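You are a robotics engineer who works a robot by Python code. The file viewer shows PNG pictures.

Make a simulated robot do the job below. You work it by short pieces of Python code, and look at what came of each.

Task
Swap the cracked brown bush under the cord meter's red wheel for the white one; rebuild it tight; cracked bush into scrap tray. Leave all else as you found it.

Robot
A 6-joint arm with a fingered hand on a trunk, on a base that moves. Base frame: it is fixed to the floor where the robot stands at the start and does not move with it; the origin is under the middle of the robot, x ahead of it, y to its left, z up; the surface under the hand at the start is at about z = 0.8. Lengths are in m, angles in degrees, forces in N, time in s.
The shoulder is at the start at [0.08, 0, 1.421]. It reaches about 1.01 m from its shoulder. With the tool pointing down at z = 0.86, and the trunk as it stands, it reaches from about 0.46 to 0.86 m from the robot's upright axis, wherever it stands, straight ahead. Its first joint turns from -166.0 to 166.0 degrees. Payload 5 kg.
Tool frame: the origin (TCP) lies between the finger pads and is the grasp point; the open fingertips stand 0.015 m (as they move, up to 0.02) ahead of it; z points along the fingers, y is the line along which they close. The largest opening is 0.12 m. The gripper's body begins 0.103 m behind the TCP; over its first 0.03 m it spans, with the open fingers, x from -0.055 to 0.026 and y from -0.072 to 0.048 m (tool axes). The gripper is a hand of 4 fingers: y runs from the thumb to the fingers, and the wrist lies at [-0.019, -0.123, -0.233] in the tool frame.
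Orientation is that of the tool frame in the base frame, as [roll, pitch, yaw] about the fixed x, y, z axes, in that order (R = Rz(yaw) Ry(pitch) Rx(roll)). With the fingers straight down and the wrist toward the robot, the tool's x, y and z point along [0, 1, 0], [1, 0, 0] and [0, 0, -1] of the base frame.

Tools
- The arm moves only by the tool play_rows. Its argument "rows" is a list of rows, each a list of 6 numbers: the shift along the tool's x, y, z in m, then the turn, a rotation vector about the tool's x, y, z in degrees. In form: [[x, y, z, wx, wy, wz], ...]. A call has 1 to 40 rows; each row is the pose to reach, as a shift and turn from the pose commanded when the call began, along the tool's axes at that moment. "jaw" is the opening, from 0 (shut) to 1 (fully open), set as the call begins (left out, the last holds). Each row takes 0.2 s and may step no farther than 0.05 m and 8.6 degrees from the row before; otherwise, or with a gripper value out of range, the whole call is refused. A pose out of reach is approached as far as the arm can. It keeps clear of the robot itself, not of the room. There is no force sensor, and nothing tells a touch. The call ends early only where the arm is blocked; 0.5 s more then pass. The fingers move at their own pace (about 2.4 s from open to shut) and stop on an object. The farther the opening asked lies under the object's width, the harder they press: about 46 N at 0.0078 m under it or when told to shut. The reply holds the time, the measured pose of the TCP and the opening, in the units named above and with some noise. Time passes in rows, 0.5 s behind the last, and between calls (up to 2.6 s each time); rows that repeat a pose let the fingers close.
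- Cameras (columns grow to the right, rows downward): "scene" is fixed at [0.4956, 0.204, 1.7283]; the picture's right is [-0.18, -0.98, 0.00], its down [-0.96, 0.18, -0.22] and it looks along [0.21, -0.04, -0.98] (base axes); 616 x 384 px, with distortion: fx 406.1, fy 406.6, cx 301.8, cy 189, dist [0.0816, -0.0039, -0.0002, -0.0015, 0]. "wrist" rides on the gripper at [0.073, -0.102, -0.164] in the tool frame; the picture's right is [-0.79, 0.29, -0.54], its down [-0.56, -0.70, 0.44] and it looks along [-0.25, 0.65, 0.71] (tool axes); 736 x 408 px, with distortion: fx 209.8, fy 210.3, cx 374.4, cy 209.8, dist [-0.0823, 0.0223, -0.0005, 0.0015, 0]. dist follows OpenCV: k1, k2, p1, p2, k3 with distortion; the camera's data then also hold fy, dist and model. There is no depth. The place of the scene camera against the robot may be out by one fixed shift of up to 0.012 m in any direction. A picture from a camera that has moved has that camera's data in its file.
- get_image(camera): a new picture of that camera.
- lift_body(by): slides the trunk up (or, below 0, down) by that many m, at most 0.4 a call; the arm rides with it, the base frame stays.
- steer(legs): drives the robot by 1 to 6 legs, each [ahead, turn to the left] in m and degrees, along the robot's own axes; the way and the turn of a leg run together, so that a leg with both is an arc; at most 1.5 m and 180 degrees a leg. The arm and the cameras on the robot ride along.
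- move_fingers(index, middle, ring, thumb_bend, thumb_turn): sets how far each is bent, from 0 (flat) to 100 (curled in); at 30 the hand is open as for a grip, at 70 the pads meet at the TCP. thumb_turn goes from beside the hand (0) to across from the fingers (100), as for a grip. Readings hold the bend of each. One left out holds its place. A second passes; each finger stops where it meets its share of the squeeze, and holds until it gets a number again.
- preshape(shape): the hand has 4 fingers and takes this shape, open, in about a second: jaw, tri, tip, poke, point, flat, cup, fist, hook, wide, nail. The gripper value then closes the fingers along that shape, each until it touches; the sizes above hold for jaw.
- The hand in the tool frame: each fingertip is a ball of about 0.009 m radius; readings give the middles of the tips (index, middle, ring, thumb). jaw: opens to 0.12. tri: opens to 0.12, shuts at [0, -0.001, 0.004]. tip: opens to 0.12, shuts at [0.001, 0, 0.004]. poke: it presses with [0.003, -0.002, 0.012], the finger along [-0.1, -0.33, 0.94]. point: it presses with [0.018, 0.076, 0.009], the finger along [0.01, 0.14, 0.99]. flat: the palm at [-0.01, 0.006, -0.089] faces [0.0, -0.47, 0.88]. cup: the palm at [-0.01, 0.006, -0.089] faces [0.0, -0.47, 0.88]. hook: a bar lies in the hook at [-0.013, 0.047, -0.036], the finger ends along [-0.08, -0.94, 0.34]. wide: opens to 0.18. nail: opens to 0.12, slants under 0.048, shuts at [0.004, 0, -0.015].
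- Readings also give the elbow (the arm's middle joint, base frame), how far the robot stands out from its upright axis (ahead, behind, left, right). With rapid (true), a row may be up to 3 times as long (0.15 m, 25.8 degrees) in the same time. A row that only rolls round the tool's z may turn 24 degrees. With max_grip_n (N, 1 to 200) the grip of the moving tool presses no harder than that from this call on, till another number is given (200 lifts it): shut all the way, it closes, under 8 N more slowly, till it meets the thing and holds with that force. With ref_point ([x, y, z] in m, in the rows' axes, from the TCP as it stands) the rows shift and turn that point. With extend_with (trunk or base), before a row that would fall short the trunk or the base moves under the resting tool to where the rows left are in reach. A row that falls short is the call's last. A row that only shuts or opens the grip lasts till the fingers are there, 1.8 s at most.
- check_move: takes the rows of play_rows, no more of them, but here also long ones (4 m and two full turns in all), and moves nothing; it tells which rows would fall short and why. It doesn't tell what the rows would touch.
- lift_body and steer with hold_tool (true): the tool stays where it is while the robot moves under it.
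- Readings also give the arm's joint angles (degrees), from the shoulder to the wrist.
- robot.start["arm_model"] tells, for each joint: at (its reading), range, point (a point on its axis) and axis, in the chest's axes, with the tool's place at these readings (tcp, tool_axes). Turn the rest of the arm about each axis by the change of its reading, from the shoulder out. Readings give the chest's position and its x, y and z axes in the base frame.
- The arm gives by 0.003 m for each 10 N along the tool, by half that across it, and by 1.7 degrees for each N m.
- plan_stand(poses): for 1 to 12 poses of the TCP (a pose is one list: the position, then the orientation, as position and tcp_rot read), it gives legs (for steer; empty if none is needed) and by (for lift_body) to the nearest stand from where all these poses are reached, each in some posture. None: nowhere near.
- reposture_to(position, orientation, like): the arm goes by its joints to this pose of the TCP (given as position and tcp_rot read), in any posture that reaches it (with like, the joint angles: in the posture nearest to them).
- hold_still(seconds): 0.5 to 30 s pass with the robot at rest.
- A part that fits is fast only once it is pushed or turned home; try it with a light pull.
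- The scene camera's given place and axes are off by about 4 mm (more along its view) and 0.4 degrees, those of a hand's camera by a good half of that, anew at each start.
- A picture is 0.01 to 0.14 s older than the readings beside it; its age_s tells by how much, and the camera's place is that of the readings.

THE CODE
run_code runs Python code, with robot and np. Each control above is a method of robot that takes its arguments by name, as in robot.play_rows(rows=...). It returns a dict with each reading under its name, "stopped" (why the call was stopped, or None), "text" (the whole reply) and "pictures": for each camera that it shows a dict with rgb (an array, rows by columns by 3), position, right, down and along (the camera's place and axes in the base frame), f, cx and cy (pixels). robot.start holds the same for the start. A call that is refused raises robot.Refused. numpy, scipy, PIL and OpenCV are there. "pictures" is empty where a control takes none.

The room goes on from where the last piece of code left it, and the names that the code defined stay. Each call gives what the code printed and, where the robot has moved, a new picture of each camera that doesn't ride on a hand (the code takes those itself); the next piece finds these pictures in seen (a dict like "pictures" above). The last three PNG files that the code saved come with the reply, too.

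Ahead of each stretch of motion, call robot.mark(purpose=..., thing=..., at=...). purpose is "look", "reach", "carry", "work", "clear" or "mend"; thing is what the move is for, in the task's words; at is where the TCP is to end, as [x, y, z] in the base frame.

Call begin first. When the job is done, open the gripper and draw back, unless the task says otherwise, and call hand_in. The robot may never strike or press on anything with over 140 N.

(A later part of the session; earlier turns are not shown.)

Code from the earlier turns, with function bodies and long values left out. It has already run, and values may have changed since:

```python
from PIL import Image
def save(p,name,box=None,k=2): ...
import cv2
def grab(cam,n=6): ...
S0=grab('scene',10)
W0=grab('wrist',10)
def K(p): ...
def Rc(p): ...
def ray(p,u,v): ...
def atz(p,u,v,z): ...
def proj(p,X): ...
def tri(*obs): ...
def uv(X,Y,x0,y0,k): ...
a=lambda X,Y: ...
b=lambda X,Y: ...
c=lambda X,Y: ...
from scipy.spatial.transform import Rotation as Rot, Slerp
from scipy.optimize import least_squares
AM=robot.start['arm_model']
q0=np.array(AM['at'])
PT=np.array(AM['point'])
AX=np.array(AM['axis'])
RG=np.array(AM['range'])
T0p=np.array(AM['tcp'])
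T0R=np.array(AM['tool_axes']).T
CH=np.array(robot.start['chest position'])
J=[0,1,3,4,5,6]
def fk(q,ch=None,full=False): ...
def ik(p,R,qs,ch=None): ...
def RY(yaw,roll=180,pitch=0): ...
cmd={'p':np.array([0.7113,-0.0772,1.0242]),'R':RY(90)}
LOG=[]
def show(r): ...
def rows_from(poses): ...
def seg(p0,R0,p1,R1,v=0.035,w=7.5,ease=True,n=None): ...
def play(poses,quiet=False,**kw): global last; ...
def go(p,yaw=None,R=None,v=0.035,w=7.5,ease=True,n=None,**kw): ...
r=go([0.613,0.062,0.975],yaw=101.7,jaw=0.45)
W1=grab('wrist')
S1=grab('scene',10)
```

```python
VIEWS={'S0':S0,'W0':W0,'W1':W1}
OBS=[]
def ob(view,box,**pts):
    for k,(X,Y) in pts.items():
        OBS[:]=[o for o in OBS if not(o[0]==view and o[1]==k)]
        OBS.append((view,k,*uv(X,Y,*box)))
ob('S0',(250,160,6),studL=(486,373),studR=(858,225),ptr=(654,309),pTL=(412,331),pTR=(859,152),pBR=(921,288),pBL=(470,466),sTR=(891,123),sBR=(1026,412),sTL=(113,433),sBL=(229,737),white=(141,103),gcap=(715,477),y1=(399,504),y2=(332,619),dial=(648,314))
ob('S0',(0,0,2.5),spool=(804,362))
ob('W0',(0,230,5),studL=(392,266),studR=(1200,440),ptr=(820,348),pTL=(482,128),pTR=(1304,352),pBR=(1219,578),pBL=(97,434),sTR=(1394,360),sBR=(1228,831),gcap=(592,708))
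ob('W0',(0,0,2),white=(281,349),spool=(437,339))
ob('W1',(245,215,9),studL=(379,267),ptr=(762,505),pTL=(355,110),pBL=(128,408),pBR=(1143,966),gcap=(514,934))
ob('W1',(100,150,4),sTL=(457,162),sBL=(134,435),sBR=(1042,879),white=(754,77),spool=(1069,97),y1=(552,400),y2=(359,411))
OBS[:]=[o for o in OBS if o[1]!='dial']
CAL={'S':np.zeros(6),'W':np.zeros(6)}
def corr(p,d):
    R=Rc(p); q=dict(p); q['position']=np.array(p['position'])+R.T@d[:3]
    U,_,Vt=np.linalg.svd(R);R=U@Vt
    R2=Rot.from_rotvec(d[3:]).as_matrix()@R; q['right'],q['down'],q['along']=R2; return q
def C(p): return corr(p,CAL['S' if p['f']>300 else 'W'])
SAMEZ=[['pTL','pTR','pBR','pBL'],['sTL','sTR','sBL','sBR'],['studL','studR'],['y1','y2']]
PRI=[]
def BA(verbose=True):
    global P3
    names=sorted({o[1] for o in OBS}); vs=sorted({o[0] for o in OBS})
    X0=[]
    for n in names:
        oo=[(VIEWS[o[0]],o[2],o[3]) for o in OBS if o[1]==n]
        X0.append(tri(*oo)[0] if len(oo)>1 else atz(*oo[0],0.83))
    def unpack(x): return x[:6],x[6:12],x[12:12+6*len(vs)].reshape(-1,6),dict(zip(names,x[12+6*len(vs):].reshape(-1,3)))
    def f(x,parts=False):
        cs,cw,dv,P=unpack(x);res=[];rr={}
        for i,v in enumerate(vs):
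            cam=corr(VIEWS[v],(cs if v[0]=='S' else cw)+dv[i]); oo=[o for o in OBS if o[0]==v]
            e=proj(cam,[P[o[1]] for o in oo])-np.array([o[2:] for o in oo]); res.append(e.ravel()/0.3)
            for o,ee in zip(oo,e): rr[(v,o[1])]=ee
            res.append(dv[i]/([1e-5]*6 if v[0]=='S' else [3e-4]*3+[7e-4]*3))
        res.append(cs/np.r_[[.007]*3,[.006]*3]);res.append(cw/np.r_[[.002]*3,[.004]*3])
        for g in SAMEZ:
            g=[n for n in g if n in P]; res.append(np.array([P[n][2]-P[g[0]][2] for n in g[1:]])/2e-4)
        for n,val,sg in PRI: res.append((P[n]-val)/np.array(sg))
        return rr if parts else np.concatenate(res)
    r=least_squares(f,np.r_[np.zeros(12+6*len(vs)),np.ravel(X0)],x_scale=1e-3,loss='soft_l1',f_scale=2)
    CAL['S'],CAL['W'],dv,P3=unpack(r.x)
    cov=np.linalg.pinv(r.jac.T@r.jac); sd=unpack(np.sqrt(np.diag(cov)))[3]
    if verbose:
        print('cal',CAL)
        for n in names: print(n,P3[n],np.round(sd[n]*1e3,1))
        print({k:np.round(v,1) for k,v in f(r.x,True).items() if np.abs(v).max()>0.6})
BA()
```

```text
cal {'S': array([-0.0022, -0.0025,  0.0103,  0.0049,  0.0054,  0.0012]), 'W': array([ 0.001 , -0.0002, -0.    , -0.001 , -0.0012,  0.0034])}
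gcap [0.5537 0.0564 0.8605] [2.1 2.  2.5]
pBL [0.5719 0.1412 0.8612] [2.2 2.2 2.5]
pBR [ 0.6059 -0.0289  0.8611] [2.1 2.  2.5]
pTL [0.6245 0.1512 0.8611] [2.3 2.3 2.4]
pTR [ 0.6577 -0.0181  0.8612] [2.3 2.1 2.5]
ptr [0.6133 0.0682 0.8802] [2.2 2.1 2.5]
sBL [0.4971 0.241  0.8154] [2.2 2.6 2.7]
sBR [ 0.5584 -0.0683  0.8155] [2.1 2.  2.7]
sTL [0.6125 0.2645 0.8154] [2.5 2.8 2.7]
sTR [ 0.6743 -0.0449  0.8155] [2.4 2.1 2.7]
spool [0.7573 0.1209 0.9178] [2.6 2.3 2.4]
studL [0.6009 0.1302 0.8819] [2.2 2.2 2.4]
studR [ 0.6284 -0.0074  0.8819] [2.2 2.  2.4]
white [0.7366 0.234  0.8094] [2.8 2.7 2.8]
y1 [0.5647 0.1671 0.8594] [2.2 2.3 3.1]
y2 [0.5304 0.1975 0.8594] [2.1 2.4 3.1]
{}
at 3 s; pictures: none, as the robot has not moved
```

```python
from PIL import ImageDraw
def circ(c,r,z=None,n=60):
    t=np.linspace(0,2*np.pi,n); return np.c_[c[0]+r*np.cos(t),c[1]+r*np.sin(t),np.full(n,c[2] if z is None else z)]
def over(p,name,center,half=40,k=12,curves=(),gamma=1.0,ret=False):
    cam=C(p); c=proj(cam,center)[0] if len(center)==3 else center
    x0,y0=int(c[0]-half),int(c[1]-half)
    rgb=(255*(p['rgb']/255.)**gamma).astype(np.uint8)
    im=Image.fromarray(rgb).crop((x0,y0,x0+2*half,y0+2*half)).resize((2*half*k,2*half*k),Image.BICUBIC)
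    d=ImageDraw.Draw(im); cols=['red','lime','blue','magenta','cyan','orange','white']
    for i,cv in enumerate(curves):
        U=(proj(cam,cv)-[x0,y0]+.5)*k-.5
        if len(U)==1: d.ellipse([U[0,0]-3,U[0,1]-3,U[0,0]+3,U[0,1]+3],outline=cols[i%7])
        else: d.line([tuple(u) for u in U],fill=cols[i%7],width=1)
    print(name,'box',(x0,y0,k))
    if ret: return im
    im.save(name); return (x0,y0,k)
def rect(p,name,center,half=0.03,z=None,px=900,gamma=1.0,ret=False,grid=0.005):
    # top-down rectified view at height z; image up = +x, left = +y
    z=center[2] if z is None else z
    g=np.linspace(half,-half,px); X=np.stack(np.meshgrid(center[0]+g,center[1]+g,indexing='ij'),-1).reshape(-1,2)
    U=proj(C(p),np.c_[X,np.full(len(X),z)]).reshape(px,px,2).astype(np.float32)
    im=cv2.remap((255*(p['rgb']/255.)**gamma).astype(np.uint8),U[...,0],U[...,1],cv2.INTER_CUBIC)
    im=Image.fromarray(im);d=ImageDraw.Draw(im)
    if grid:
        for a_ in np.arange(-int(half/grid),int(half/grid)+1):
            for b_ in np.arange(-int(half/grid),int(half/grid)+1):
                x=(half-a_*grid)/(2*half)*(px-1);y=(half-b_*grid)/(2*half)*(px-1); s_=4 if (a_==0 or b_==0) else 1
                d.line([x-s_,y,x+s_,y],fill='red');d.line([x,y-s_,x,y+s_],fill='red')
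    if ret: return im
    im.save(name)
def side(ims,name):
    w=sum(i.width for i in ims);h=max(i.height for i in ims);o=Image.new('RGB',(w,h));x=0
    for i in ims:o.paste(i,(x,0));x+=i.width
    o.save(name)
side([rect(p,'',P3['ptr'],0.03,px=500,ret=True) for p in (W0,W1,S0)],'a.png')
side([rect(p,'',P3['studL'],0.03,z=0.877,px=500,ret=True) for p in (W0,W1,S0)],'b.png')
side([rect(p,'',P3['white'],0.03,px=500,ret=True) for p in (W0,W1,S0)],'c.png')
```

```text
at 3 s; pictures: a.png, b.png, c.png
```

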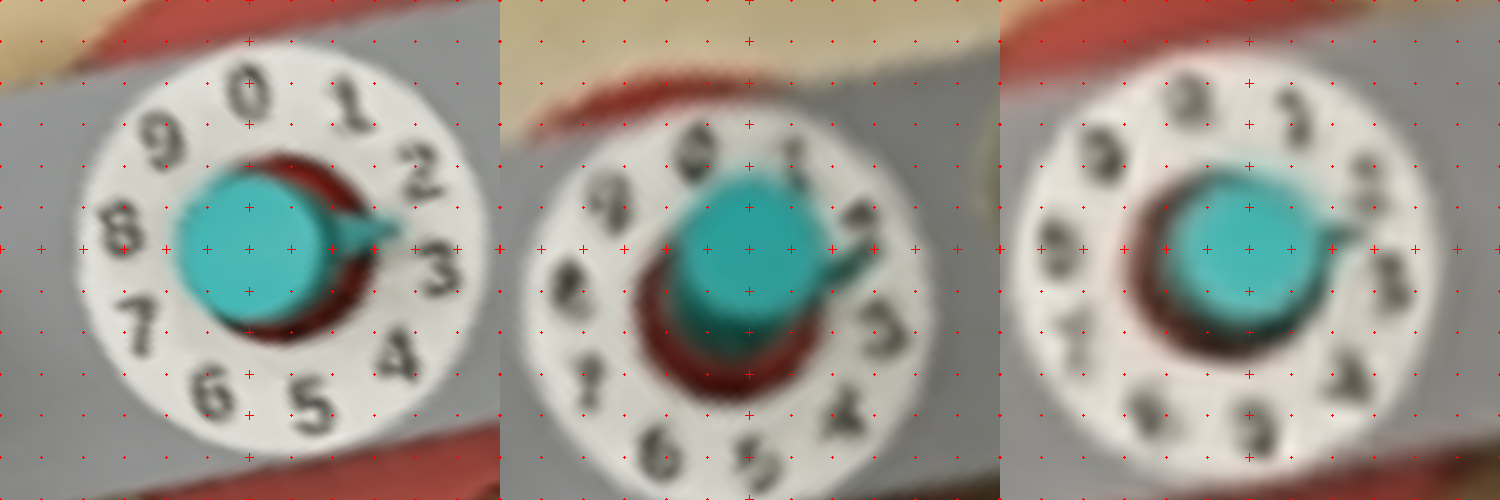

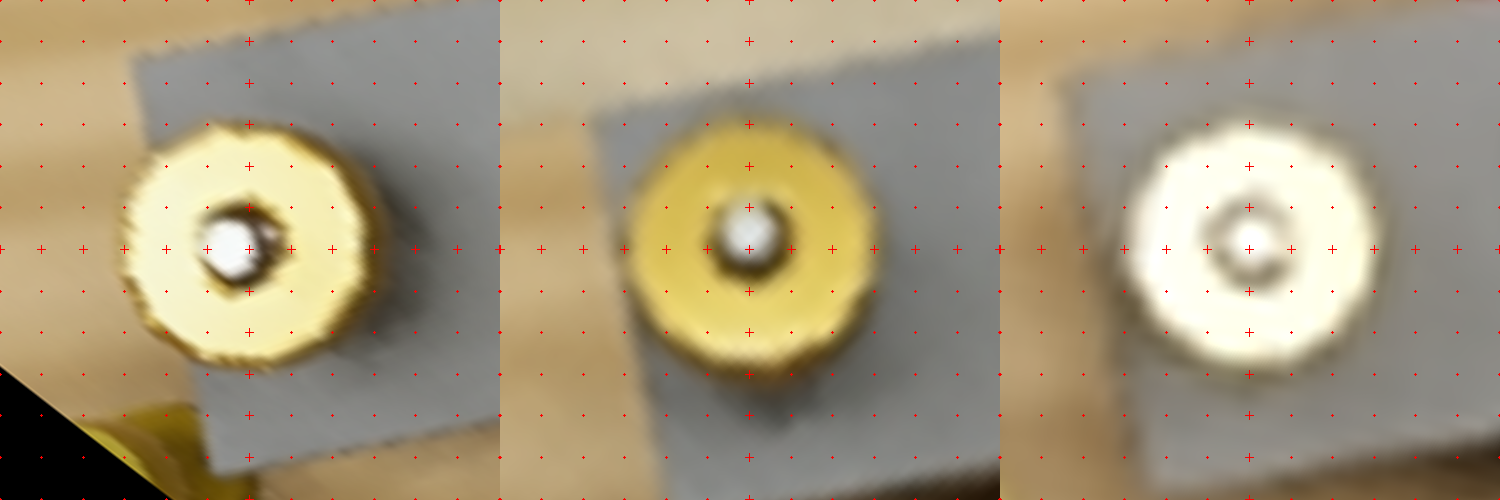

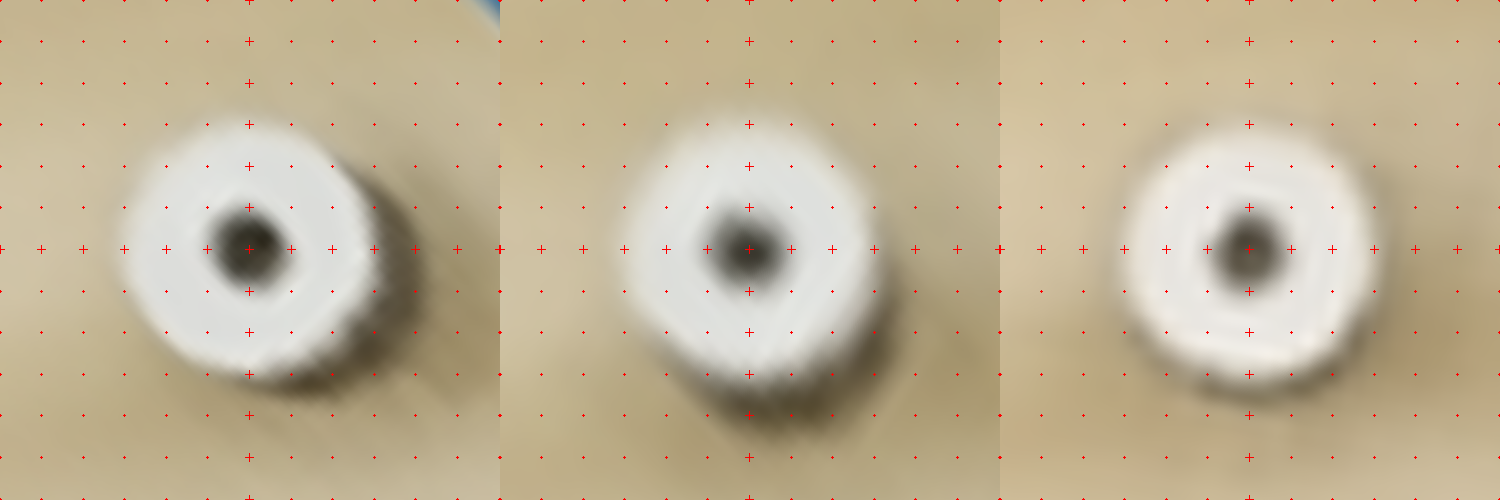

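```python
print('cam-derived tcp', W1['position']-RY(101.7)@np.array([0.073,-0.102,-0.164]))
r=go([0.6133,0.0682,0.880],yaw=101.7,v=0.025,jaw=0.38)
W2=grab('wrist'); VIEWS['W2']=W2
save(W2,'w.png',None,2)
save(W2,'w2.png',(280,170,440,330),7)
```

```text
cam-derived tcp [0.6128 0.0627 0.9744]
t 4.4 stop None pos [0.6124, 0.0678, 0.8783] rot [-179.6, 0.0, 101.6] w 0.044 bend [55.0, 55.0, 95.0, 56.0, 100.0] 
  tips [[0.0106, 0.032, 0.0055], [-0.0117, 0.0322, 0.0038], [-0.0327, -0.0074, -0.0652], [-0.0003, -0.0324, 0.0044]] 
  q [-3.4, 7.0, 0.0, 105.0, 5.0, -75.7, -7.8] chest [-0.0009, 0.0003, 1.4196] cmd [0.6133 0.0682 0.88  ]
at 4 s; pictures: scene, w.png, w2.png
```

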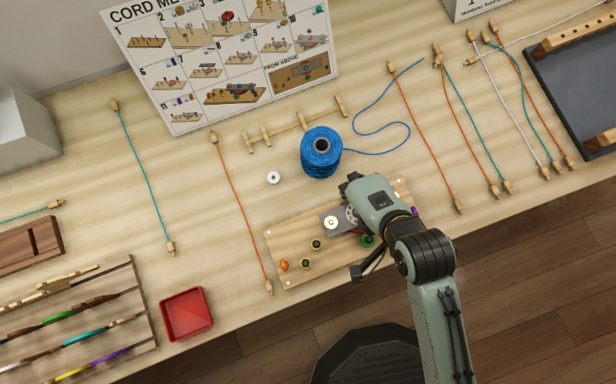

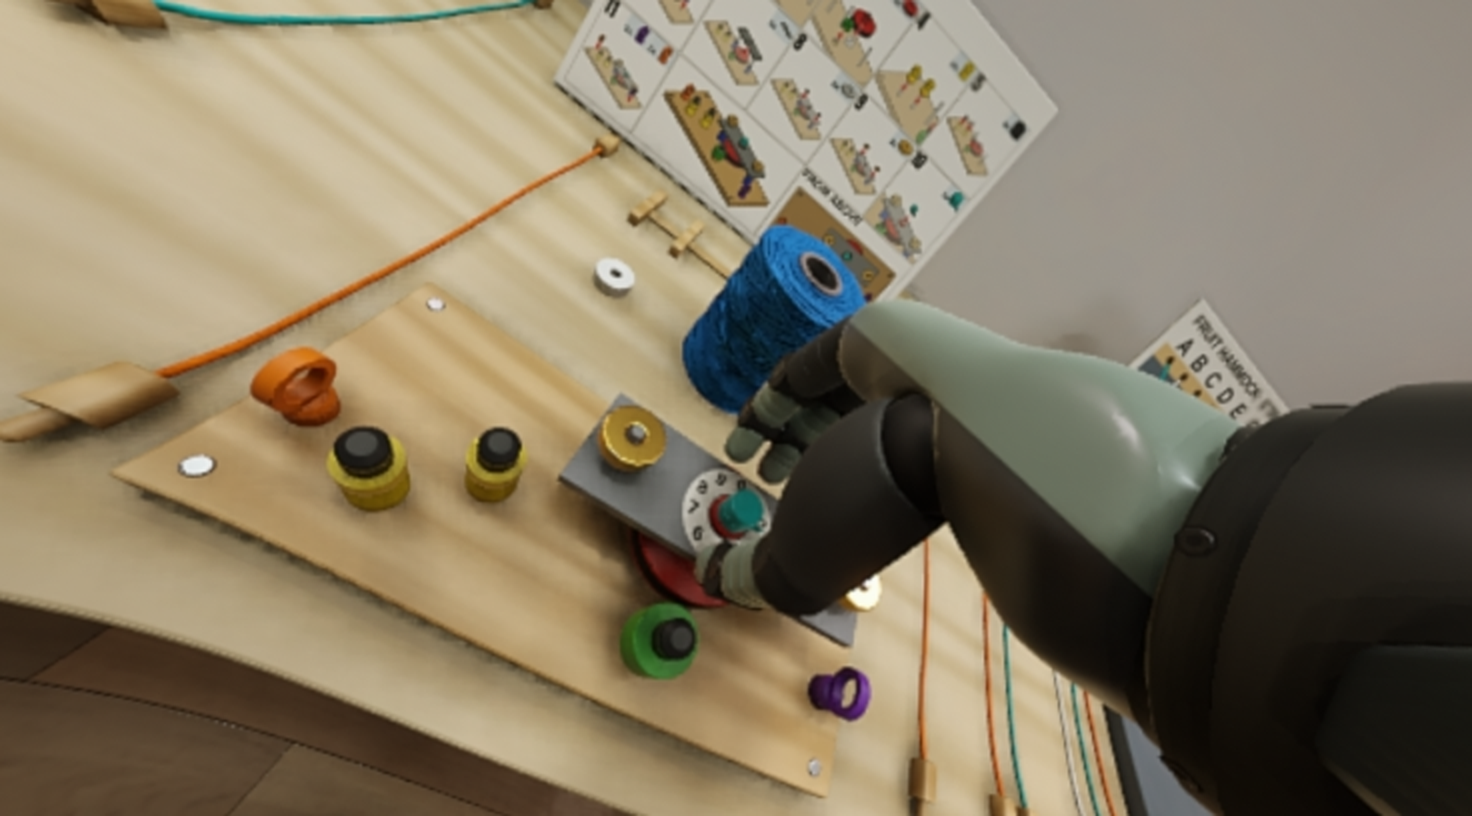

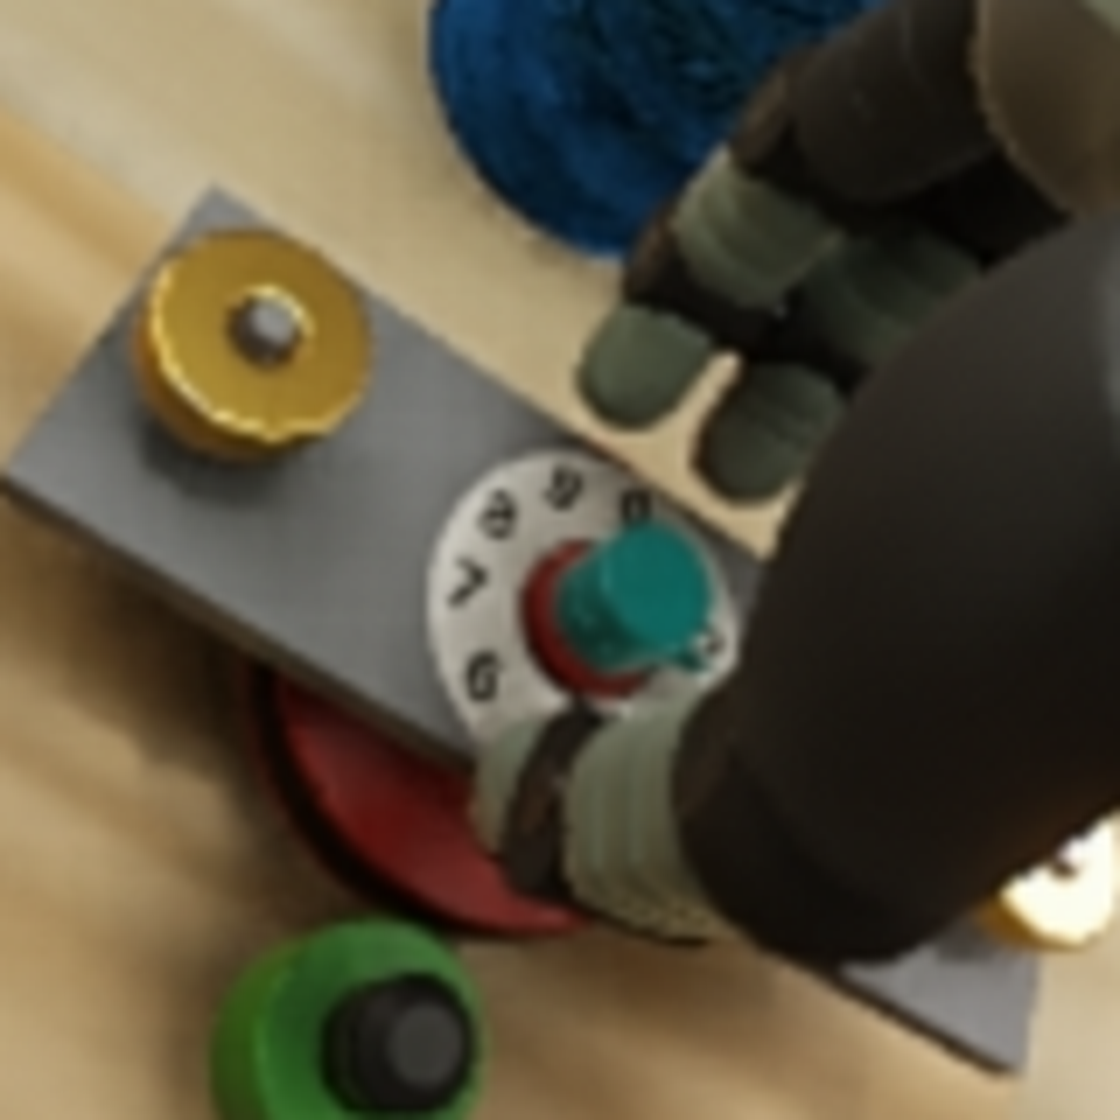

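```python
ps=[robot.get_image(camera='wrist')['pictures']['wrist'] for i in range(8)]
for p in ps: print(p['position'],p['along'],p['right'])
ob('W2',(280,170,7),studL=(269,322),ptr=(652,585),pTL=(214,184),pBR=(1027,1066),gcap=(424,1042))
ob('W2',(0,0,2),sTL=(435,304),sBL=(197,465),sBR=(814,767),white=(616,273),spool=(820,272),y1=(501,443),y2=(363,444))
BA()
tips=np.array(last['fingertips']); Rm=Rot.from_euler('xyz',last['tcp_rot'],degrees=True).as_matrix()
tb=np.array(last['position'])+tips@Rm.T
def sph(c,r,p):
    d=c-C(p)['position'];d/=np.linalg.norm(d);a_=np.cross(d,[0,0,1]);a_/=np.linalg.norm(a_);b_=np.cross(d,a_);t=np.linspace(0,2*np.pi,40)
    return c+r*(np.outer(np.cos(t),a_)+np.outer(np.sin(t),b_))
over(W2,'a.png',P3['ptr'],50,10,[sph(tb[0],.009,W2),sph(tb[1],.009,W2),sph(tb[3],.009,W2),circ(P3['ptr'],.009),circ(P3['ptr'],.009,0.866),circ(P3['ptr'],.012,0.861)],gamma=0.7)
```

```text
[0.4997 0.1215 1.0428] [ 0.6873 -0.1183 -0.7167] [ 0.4423 -0.7146  0.542 ]
[0.4997 0.1215 1.0428] [ 0.6873 -0.1183 -0.7167] [ 0.4423 -0.7146  0.542 ]
[0.4997 0.1215 1.0428] [ 0.6873 -0.1183 -0.7167] [ 0.4423 -0.7146  0.542 ]
[0.4997 0.1215 1.0428] [ 0.6873 -0.1183 -0.7167] [ 0.4423 -0.7146  0.542 ]
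[0.4997 0.1215 1.0428] [ 0.6873 -0.1183 -0.7167] [ 0.4423 -0.7146  0.542 ]
[0.4997 0.1215 1.0428] [ 0.6873 -0.1183 -0.7167] [ 0.4423 -0.7146  0.542 ]
[0.4997 0.1215 1.0428] [ 0.6873 -0.1183 -0.7167] [ 0.4423 -0.7146  0.542 ]
[0.4997 0.1215 1.0428] [ 0.6873 -0.1183 -0.7167] [ 0.4423 -0.7146  0.542 ]
cal {'S': array([-0.0005, -0.0026,  0.0102,  0.005 ,  0.0085,  0.    ]), 'W': array([ 0.0012,  0.0006, -0.0004, -0.0043,  0.001 , -0.0005])}
gcap [0.5537 0.0574 0.8616] [1.9 1.9 2.2]
pBL [0.5719 0.1421 0.8628] [2.  2.  2.2]
pBR [ 0.6059 -0.0275  0.8628] [1.9 1.9 2.2]
pTL [0.6243 0.1522 0.8628] [2.  2.1 2.2]
pTR [ 0.6574 -0.0167  0.8628] [2.  2.  2.2]
ptr [0.6132 0.0694 0.8804] [1.9 2.  2.2]
sBL [0.4975 0.2426 0.8154] [2.  2.2 2.3]
sBR [ 0.5584 -0.0668  0.8154] [1.9 1.9 2.3]
sTL [0.6131 0.2661 0.8154] [2.2 2.4 2.3]
sTR [ 0.6743 -0.0435  0.8154] [2.1 2.1 2.3]
spool [0.757  0.122  0.9191] [2.2 2.2 2.2]
studL [0.6008 0.1311 0.8831] [2.  2.  2.2]
studR [ 0.6282 -0.0062  0.8831] [1.9 1.9 2.2]
white [0.7362 0.2349 0.8117] [2.4 2.4 2.4]
y1 [0.5649 0.1682 0.8611] [2.  2.1 2.5]
y2 [0.5306 0.1982 0.8611] [1.9 2.1 2.5]
{('W1', 'pBR'): array([1.1, 0.3])}
a.png box (322, 203, 10)
at 4 s; pictures: a.png
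```

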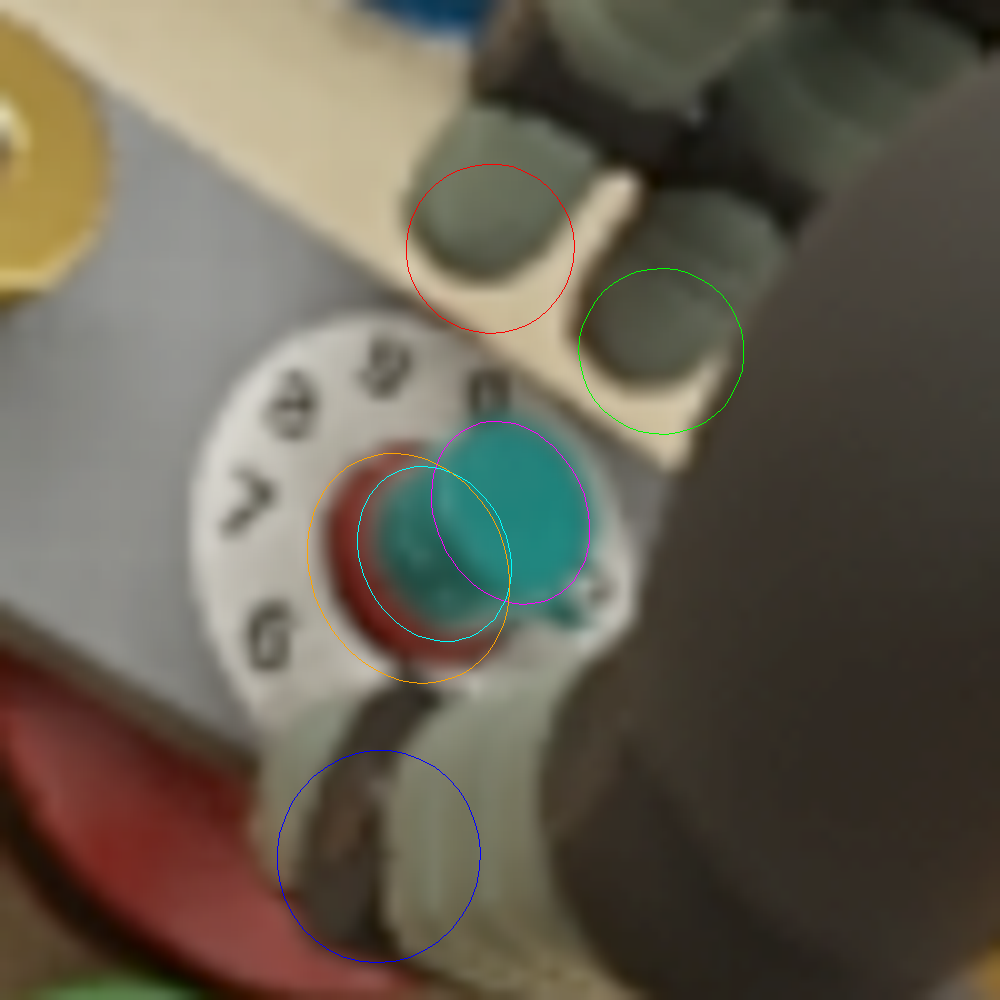

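```python
def orth(R):
    U,_,Vt=np.linalg.svd(R);return U@Vt
Rtc=orth(Rc(W0))@RY(90)   # tool->cam
ptc=RY(90).T@(W0['position']-np.array([0.7113,-0.0772,1.0242]))
print(ptc,Rtc)
def toolpose(p):
    R=orth(Rc(p)).T@Rtc; return p['position']-R@ptc,R
def eul(R): return Rot.from_matrix(R).as_euler('xyz',degrees=True)
for p in (W1,W2): t,R=toolpose(p); print(t,eul(R))
t,R=toolpose(W2); tb=t+tips@R.T; print(tb)
over(W2,'a.png',P3['ptr'],50,10,[sph(tb[0],.009,W2),sph(tb[1],.009,W2),sph(tb[3],.009,W2),circ(P3['ptr'],.009),circ(P3['ptr'],.009,0.868),circ(P3['ptr'],.012,0.863)],gamma=0.7)
r=robot.check_move(rows=[[0,0,0,0,0,0]]); print(r['text'])
```

```text
[ 0.0752 -0.1021 -0.1636] [[-0.7905  0.287  -0.5411]
 [-0.5586 -0.7002  0.4446]
 [-0.2513  0.6537  0.7138]]
[0.6127 0.0593 0.9748] [-179.7636    0.2994  101.5593]
[0.614  0.0676 0.8789] [-179.6704    0.1883  101.562 ]
[[0.6432 0.0843 0.8731]
 [0.6479 0.0625 0.8749]
 [0.6136 0.0343 0.9442]
 [0.5823 0.0608 0.8747]]
a.png box (322, 203, 10)
every row is in reach
fingertips at the last pose, as now bent (base frame): [[0.642, 0.086, 0.875], [0.646, 0.063, 0.876], [0.611, 0.035, 0.945], [0.581, 0.062, 0.876]]
at 4 s; pictures: scene, a.png
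```

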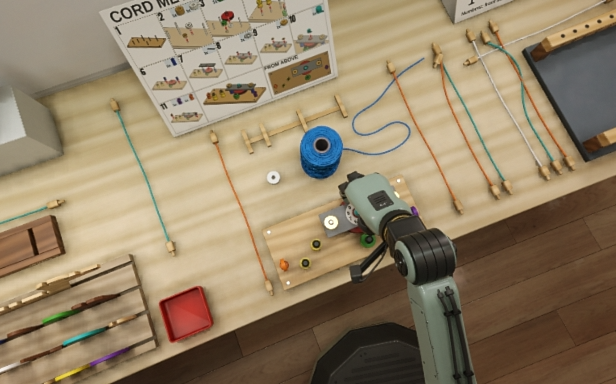

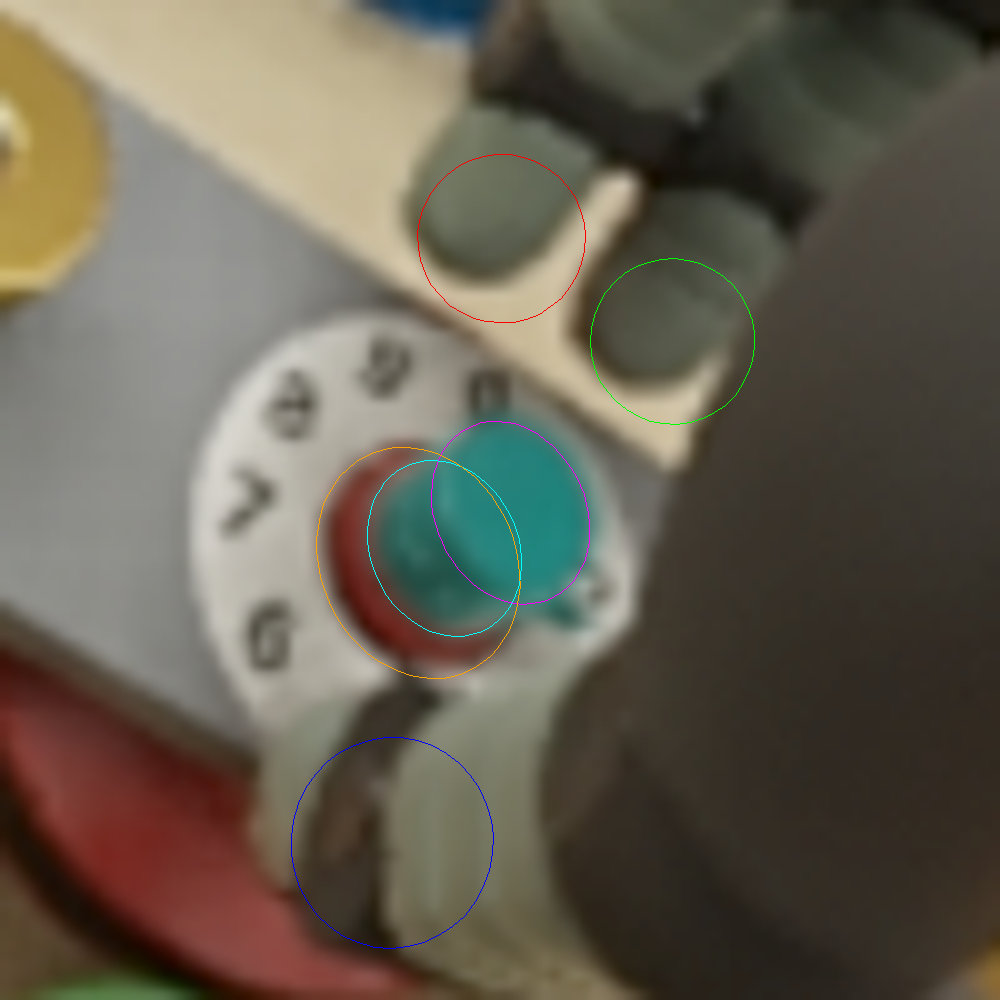

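```python
for i in range(2):
    r=robot.hold_still(seconds=0.5); show(r)
    p=robot.get_image(camera='wrist')['pictures']['wrist']; print(p['position'],p['along'],toolpose(p)[0])
for c_,R_,r in LOG: print(c_,r['position'],fk(np.array(r['joint angles']),np.array(r['chest position']))[0])
```

```text
t 4.9 stop None pos [0.6125, 0.0677, 0.8788] rot [-179.8, 0.0, 101.5] w 0.044 bend [55.0, 55.0, 95.0, 56.0, 100.0] 
  tips [[0.0106, 0.032, 0.0055], [-0.0117, 0.0322, 0.0038], [-0.0327, -0.0074, -0.0652], [-0.0003, -0.0324, 0.0044]] 
  q [-3.4, 7.0, 0.0, 105.1, 4.9, -75.6, -7.7] chest [-0.0009, 0.0002, 1.4196] cmd [0.6133 0.0682 0.88  ]
[0.4995 0.1214 1.0431] [ 0.6885 -0.1184 -0.7155] [0.6141 0.0675 0.8794]
t 5.4 stop None pos [0.6125, 0.0677, 0.8788] rot [-179.8, 0.0, 101.5] w 0.044 bend [55.0, 55.0, 95.0, 56.0, 100.0] 
  tips [[0.0106, 0.032, 0.0055], [-0.0117, 0.0322, 0.0038], [-0.0327, -0.0074, -0.0652], [-0.0003, -0.0324, 0.0044]] 
  q [-3.4, 7.0, 0.0, 105.1, 4.9, -75.7, -7.7] chest [-0.0008, 0.0002, 1.4196] cmd [0.6133 0.0682 0.88  ]
[0.4995 0.1214 1.0431] [ 0.6884 -0.1184 -0.7156] [0.614  0.0675 0.8793]
[0.613 0.062 0.975] [0.6126, 0.061, 0.9762] [0.6108 0.0606 0.9736]
[0.6133 0.0682 0.88  ] [0.6124, 0.0678, 0.8783] [0.611  0.0684 0.8781]
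at 5 s; pictures: scene
```

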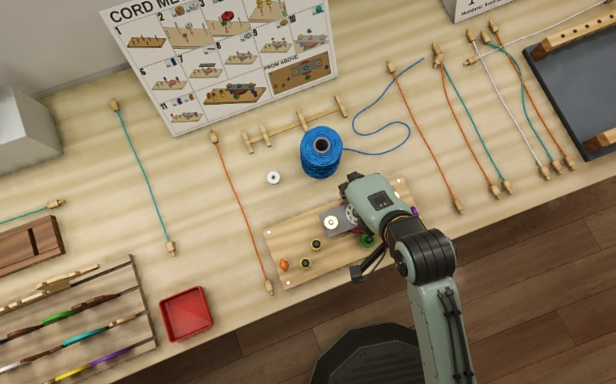

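```python
ptc=np.array([0.073,-0.102,-0.164])
DIFF=[]
def now():
    p=robot.get_image(camera='wrist')['pictures']['wrist']; return toolpose(p)
def rep(r=None):
    r=r or last; t,R=now(); Rm=Rot.from_euler('xyz',r['tcp_rot'],degrees=True).as_matrix()
    DIFF.append(np.r_[R.T@(np.array(r['position'])-t),np.degrees(Rot.from_matrix(R.T@Rm).as_rotvec())])
    print('  camTCP',t,np.round(eul(R),2),'err mm',np.round((t-cmd['p'])*1e3,1)); return t,R
def hold(n=1,**kw): return play([(cmd['p'].copy(),cmd['R'].copy())]*n,**kw)
def circ3(tips):
    A=np.array(tips)[[0,1,3]]; a_=A[:,:2]
    M=2*(a_[1:]-a_[0]); b_=(a_[1:]**2).sum(1)-(a_[0]**2).sum(); c_=np.linalg.solve(M,b_)
    return np.r_[c_,A[:,2].mean()],np.linalg.norm(a_[0]-c_)
def gripinfo():
    t,R=rep(); c_,rr=circ3(last['fingertips']); print('  centre tool',c_,'r',round(rr-0.009,4),'base',t+R@c_); return t,R,c_
r=hold(1,jaw=0.0,max_grip_n=30)
t,R,c_=gripinfo()
W3=grab('wrist'); tb=t+np.array(r['fingertips'])@R.T
over(W3,'a.png',P3['ptr'],50,10,[sph(tb[0],.009,W3),sph(tb[1],.009,W3),sph(tb[3],.009,W3),circ(P3['ptr'],.009)],gamma=0.7)
```

```text
t 7.5 stop None pos [0.6122, 0.0679, 0.8799] rot [-179.9, 0.1, 101.5] w 0.0037 bend [70.0, 69.0, 95.0, 65.0, 100.0] 
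  tips [[0.0123, 0.0056, 0.0053], [-0.012, 0.0106, 0.0062], [-0.0327, -0.0074, -0.0652], [0.0004, -0.0191, 0.0041]] 
  q [-3.4, 7.0, 0.0, 105.2, 4.9, -75.7, -7.7] chest [-0.001, 0.0002, 1.4196] cmd [0.6133 0.0682 0.88  ]
  camTCP [0.6137 0.0687 0.8798] [-179.76    0.3   101.62] err mm [ 0.4  0.5 -0.2]
  centre tool [-0.0021 -0.0027  0.0052] r 0.0076 base [0.6115 0.0661 0.8746]
a.png box (321, 203, 10)
at 8 s; pictures: scene, a.png
```

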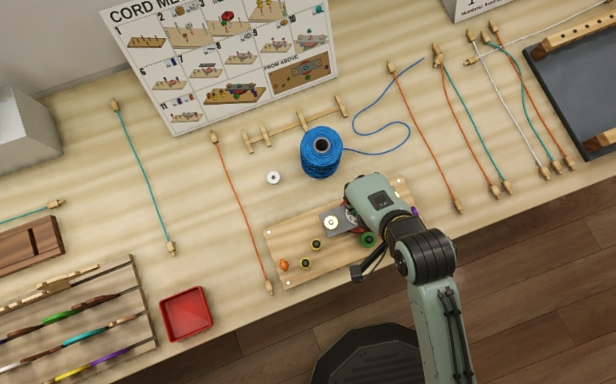

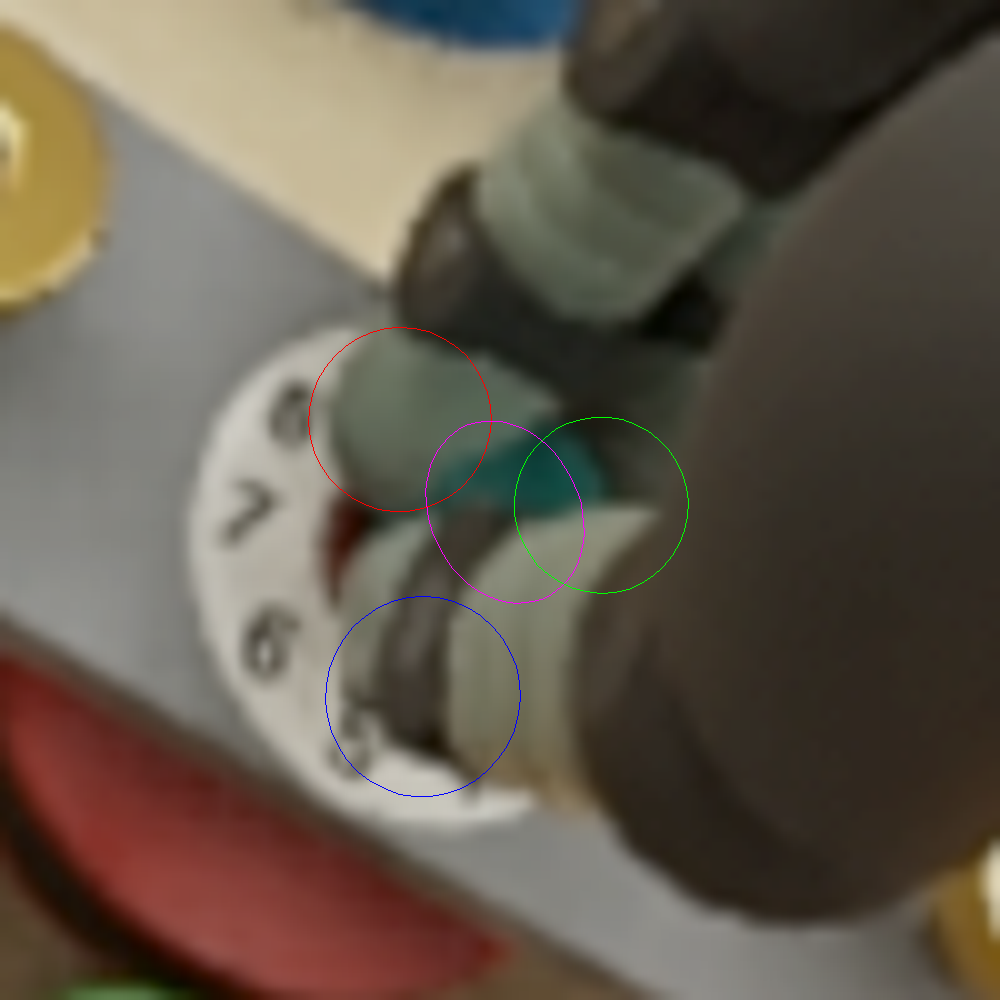

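```python
PTR_GRIP=dict(cmd=cmd['p'].copy(),t=t.copy(),R=R.copy(),c=c_.copy(),tips=np.array(last['fingertips']))
robot.mark(purpose='work',thing='pull the teal pointer off',at=[0.6133,0.0682,0.915])
r=go(cmd['p']+[0,0,0.035],v=0.007)
t,R,c_=gripinfo()
W4=grab('wrist')
over(W4,'a.png',P3['ptr'],60,9,[],gamma=0.7)
rect(S1,'b.png',[0.66,0.2,0.802],0.36,px=1000,grid=0.05)
```

```text
t 9.7 stop None pos [0.6119, 0.0699, 0.9155] rot [-180.0, 0.0, 101.5] w 0.0 bend [73.0, 65.0, 100.0, 68.0, 100.0] 
  tips [[0.0078, -0.0102, 0.0002], [-0.0101, 0.0147, 0.0064], [-0.0343, -0.004, -0.0781], [-0.0029, -0.0084, 0.0013]] 
  q [-3.6, 8.4, 0.0, 109.4, 4.8, -81.2, -7.1] chest [-0.0008, 0.0002, 1.4196] cmd [0.6133 0.0682 0.915 ]
  camTCP [0.6127 0.0701 0.915 ] [-179.88    0.13  101.58] err mm [-0.6  1.9 -0. ]
  centre tool [0.0052 0.0068 0.0026] r 0.0082 base [0.6183 0.0765 0.9123]
a.png box (295, 203, 9)
at 10 s; pictures: scene, a.png, b.png
```

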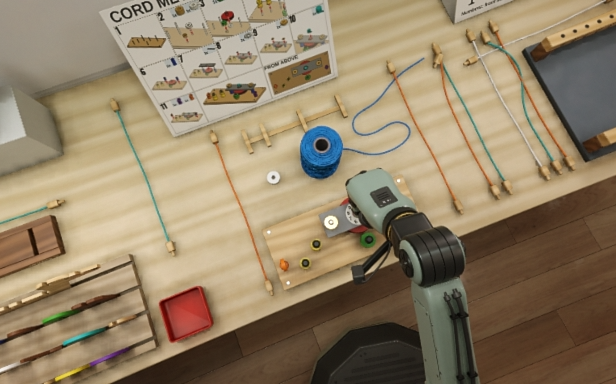

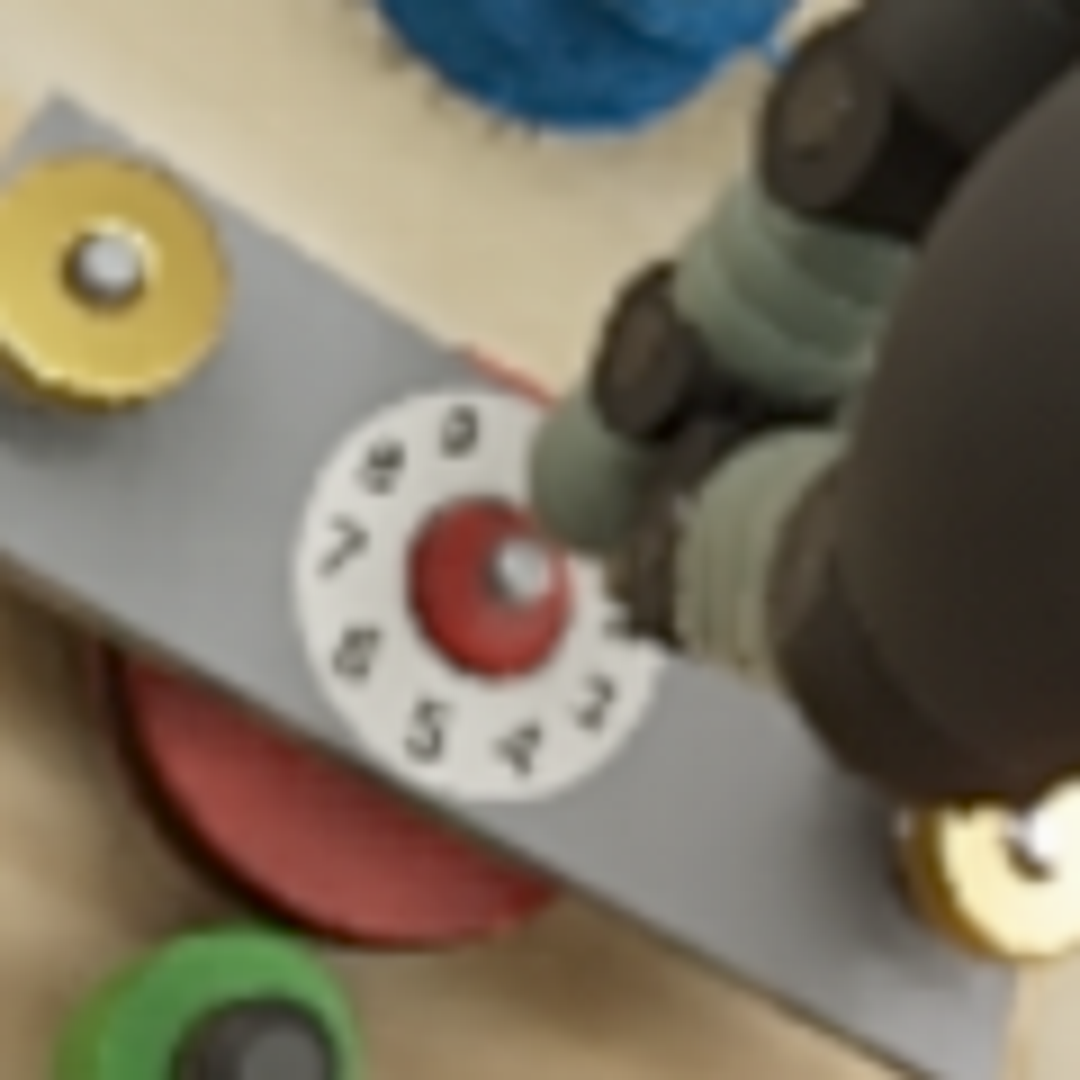

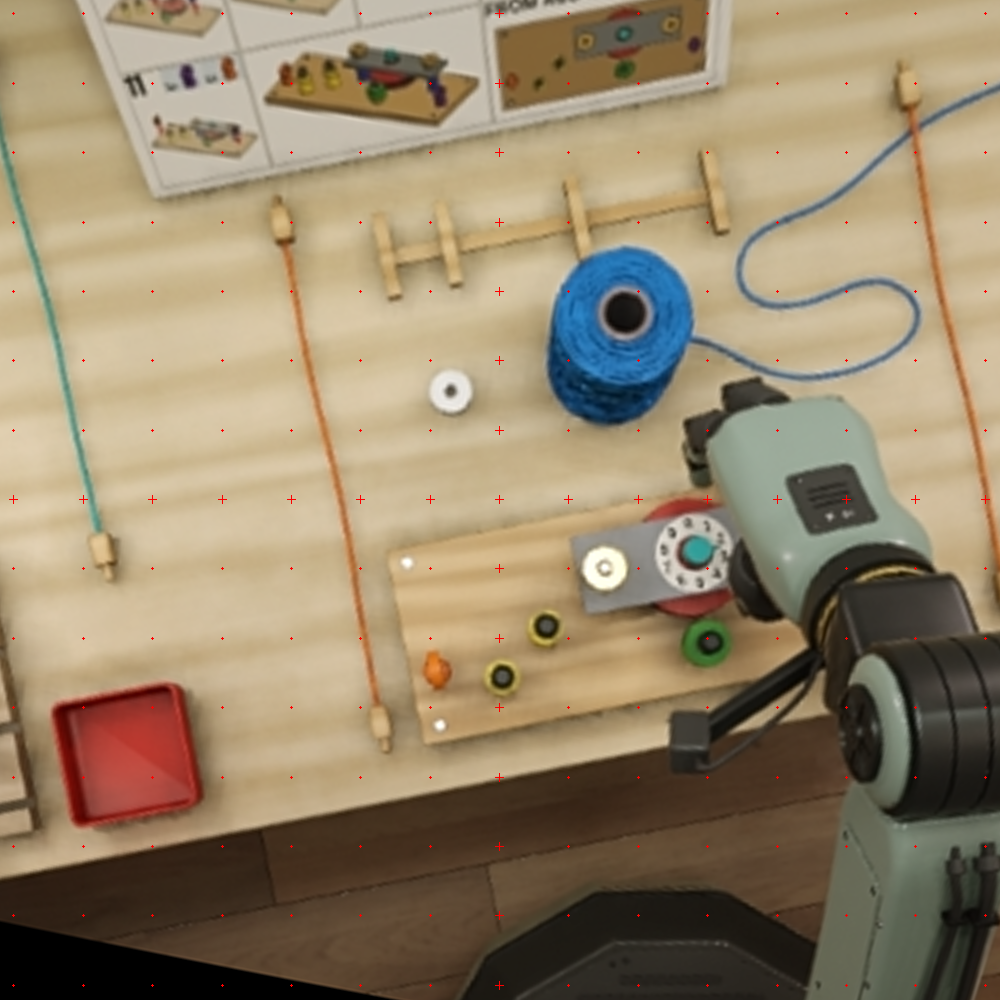

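```python
S2=grab('scene',8)
save(W4,'w.png',None,2); save(S2,'s.png',None,2.5)
g=(255*(W4['rgb']/255.)**0.5).astype(np.uint8); save(g,'w2.png',(320,170,480,330),6)
```

```text
at 10 s; pictures: w.png, s.png, w2.png
```

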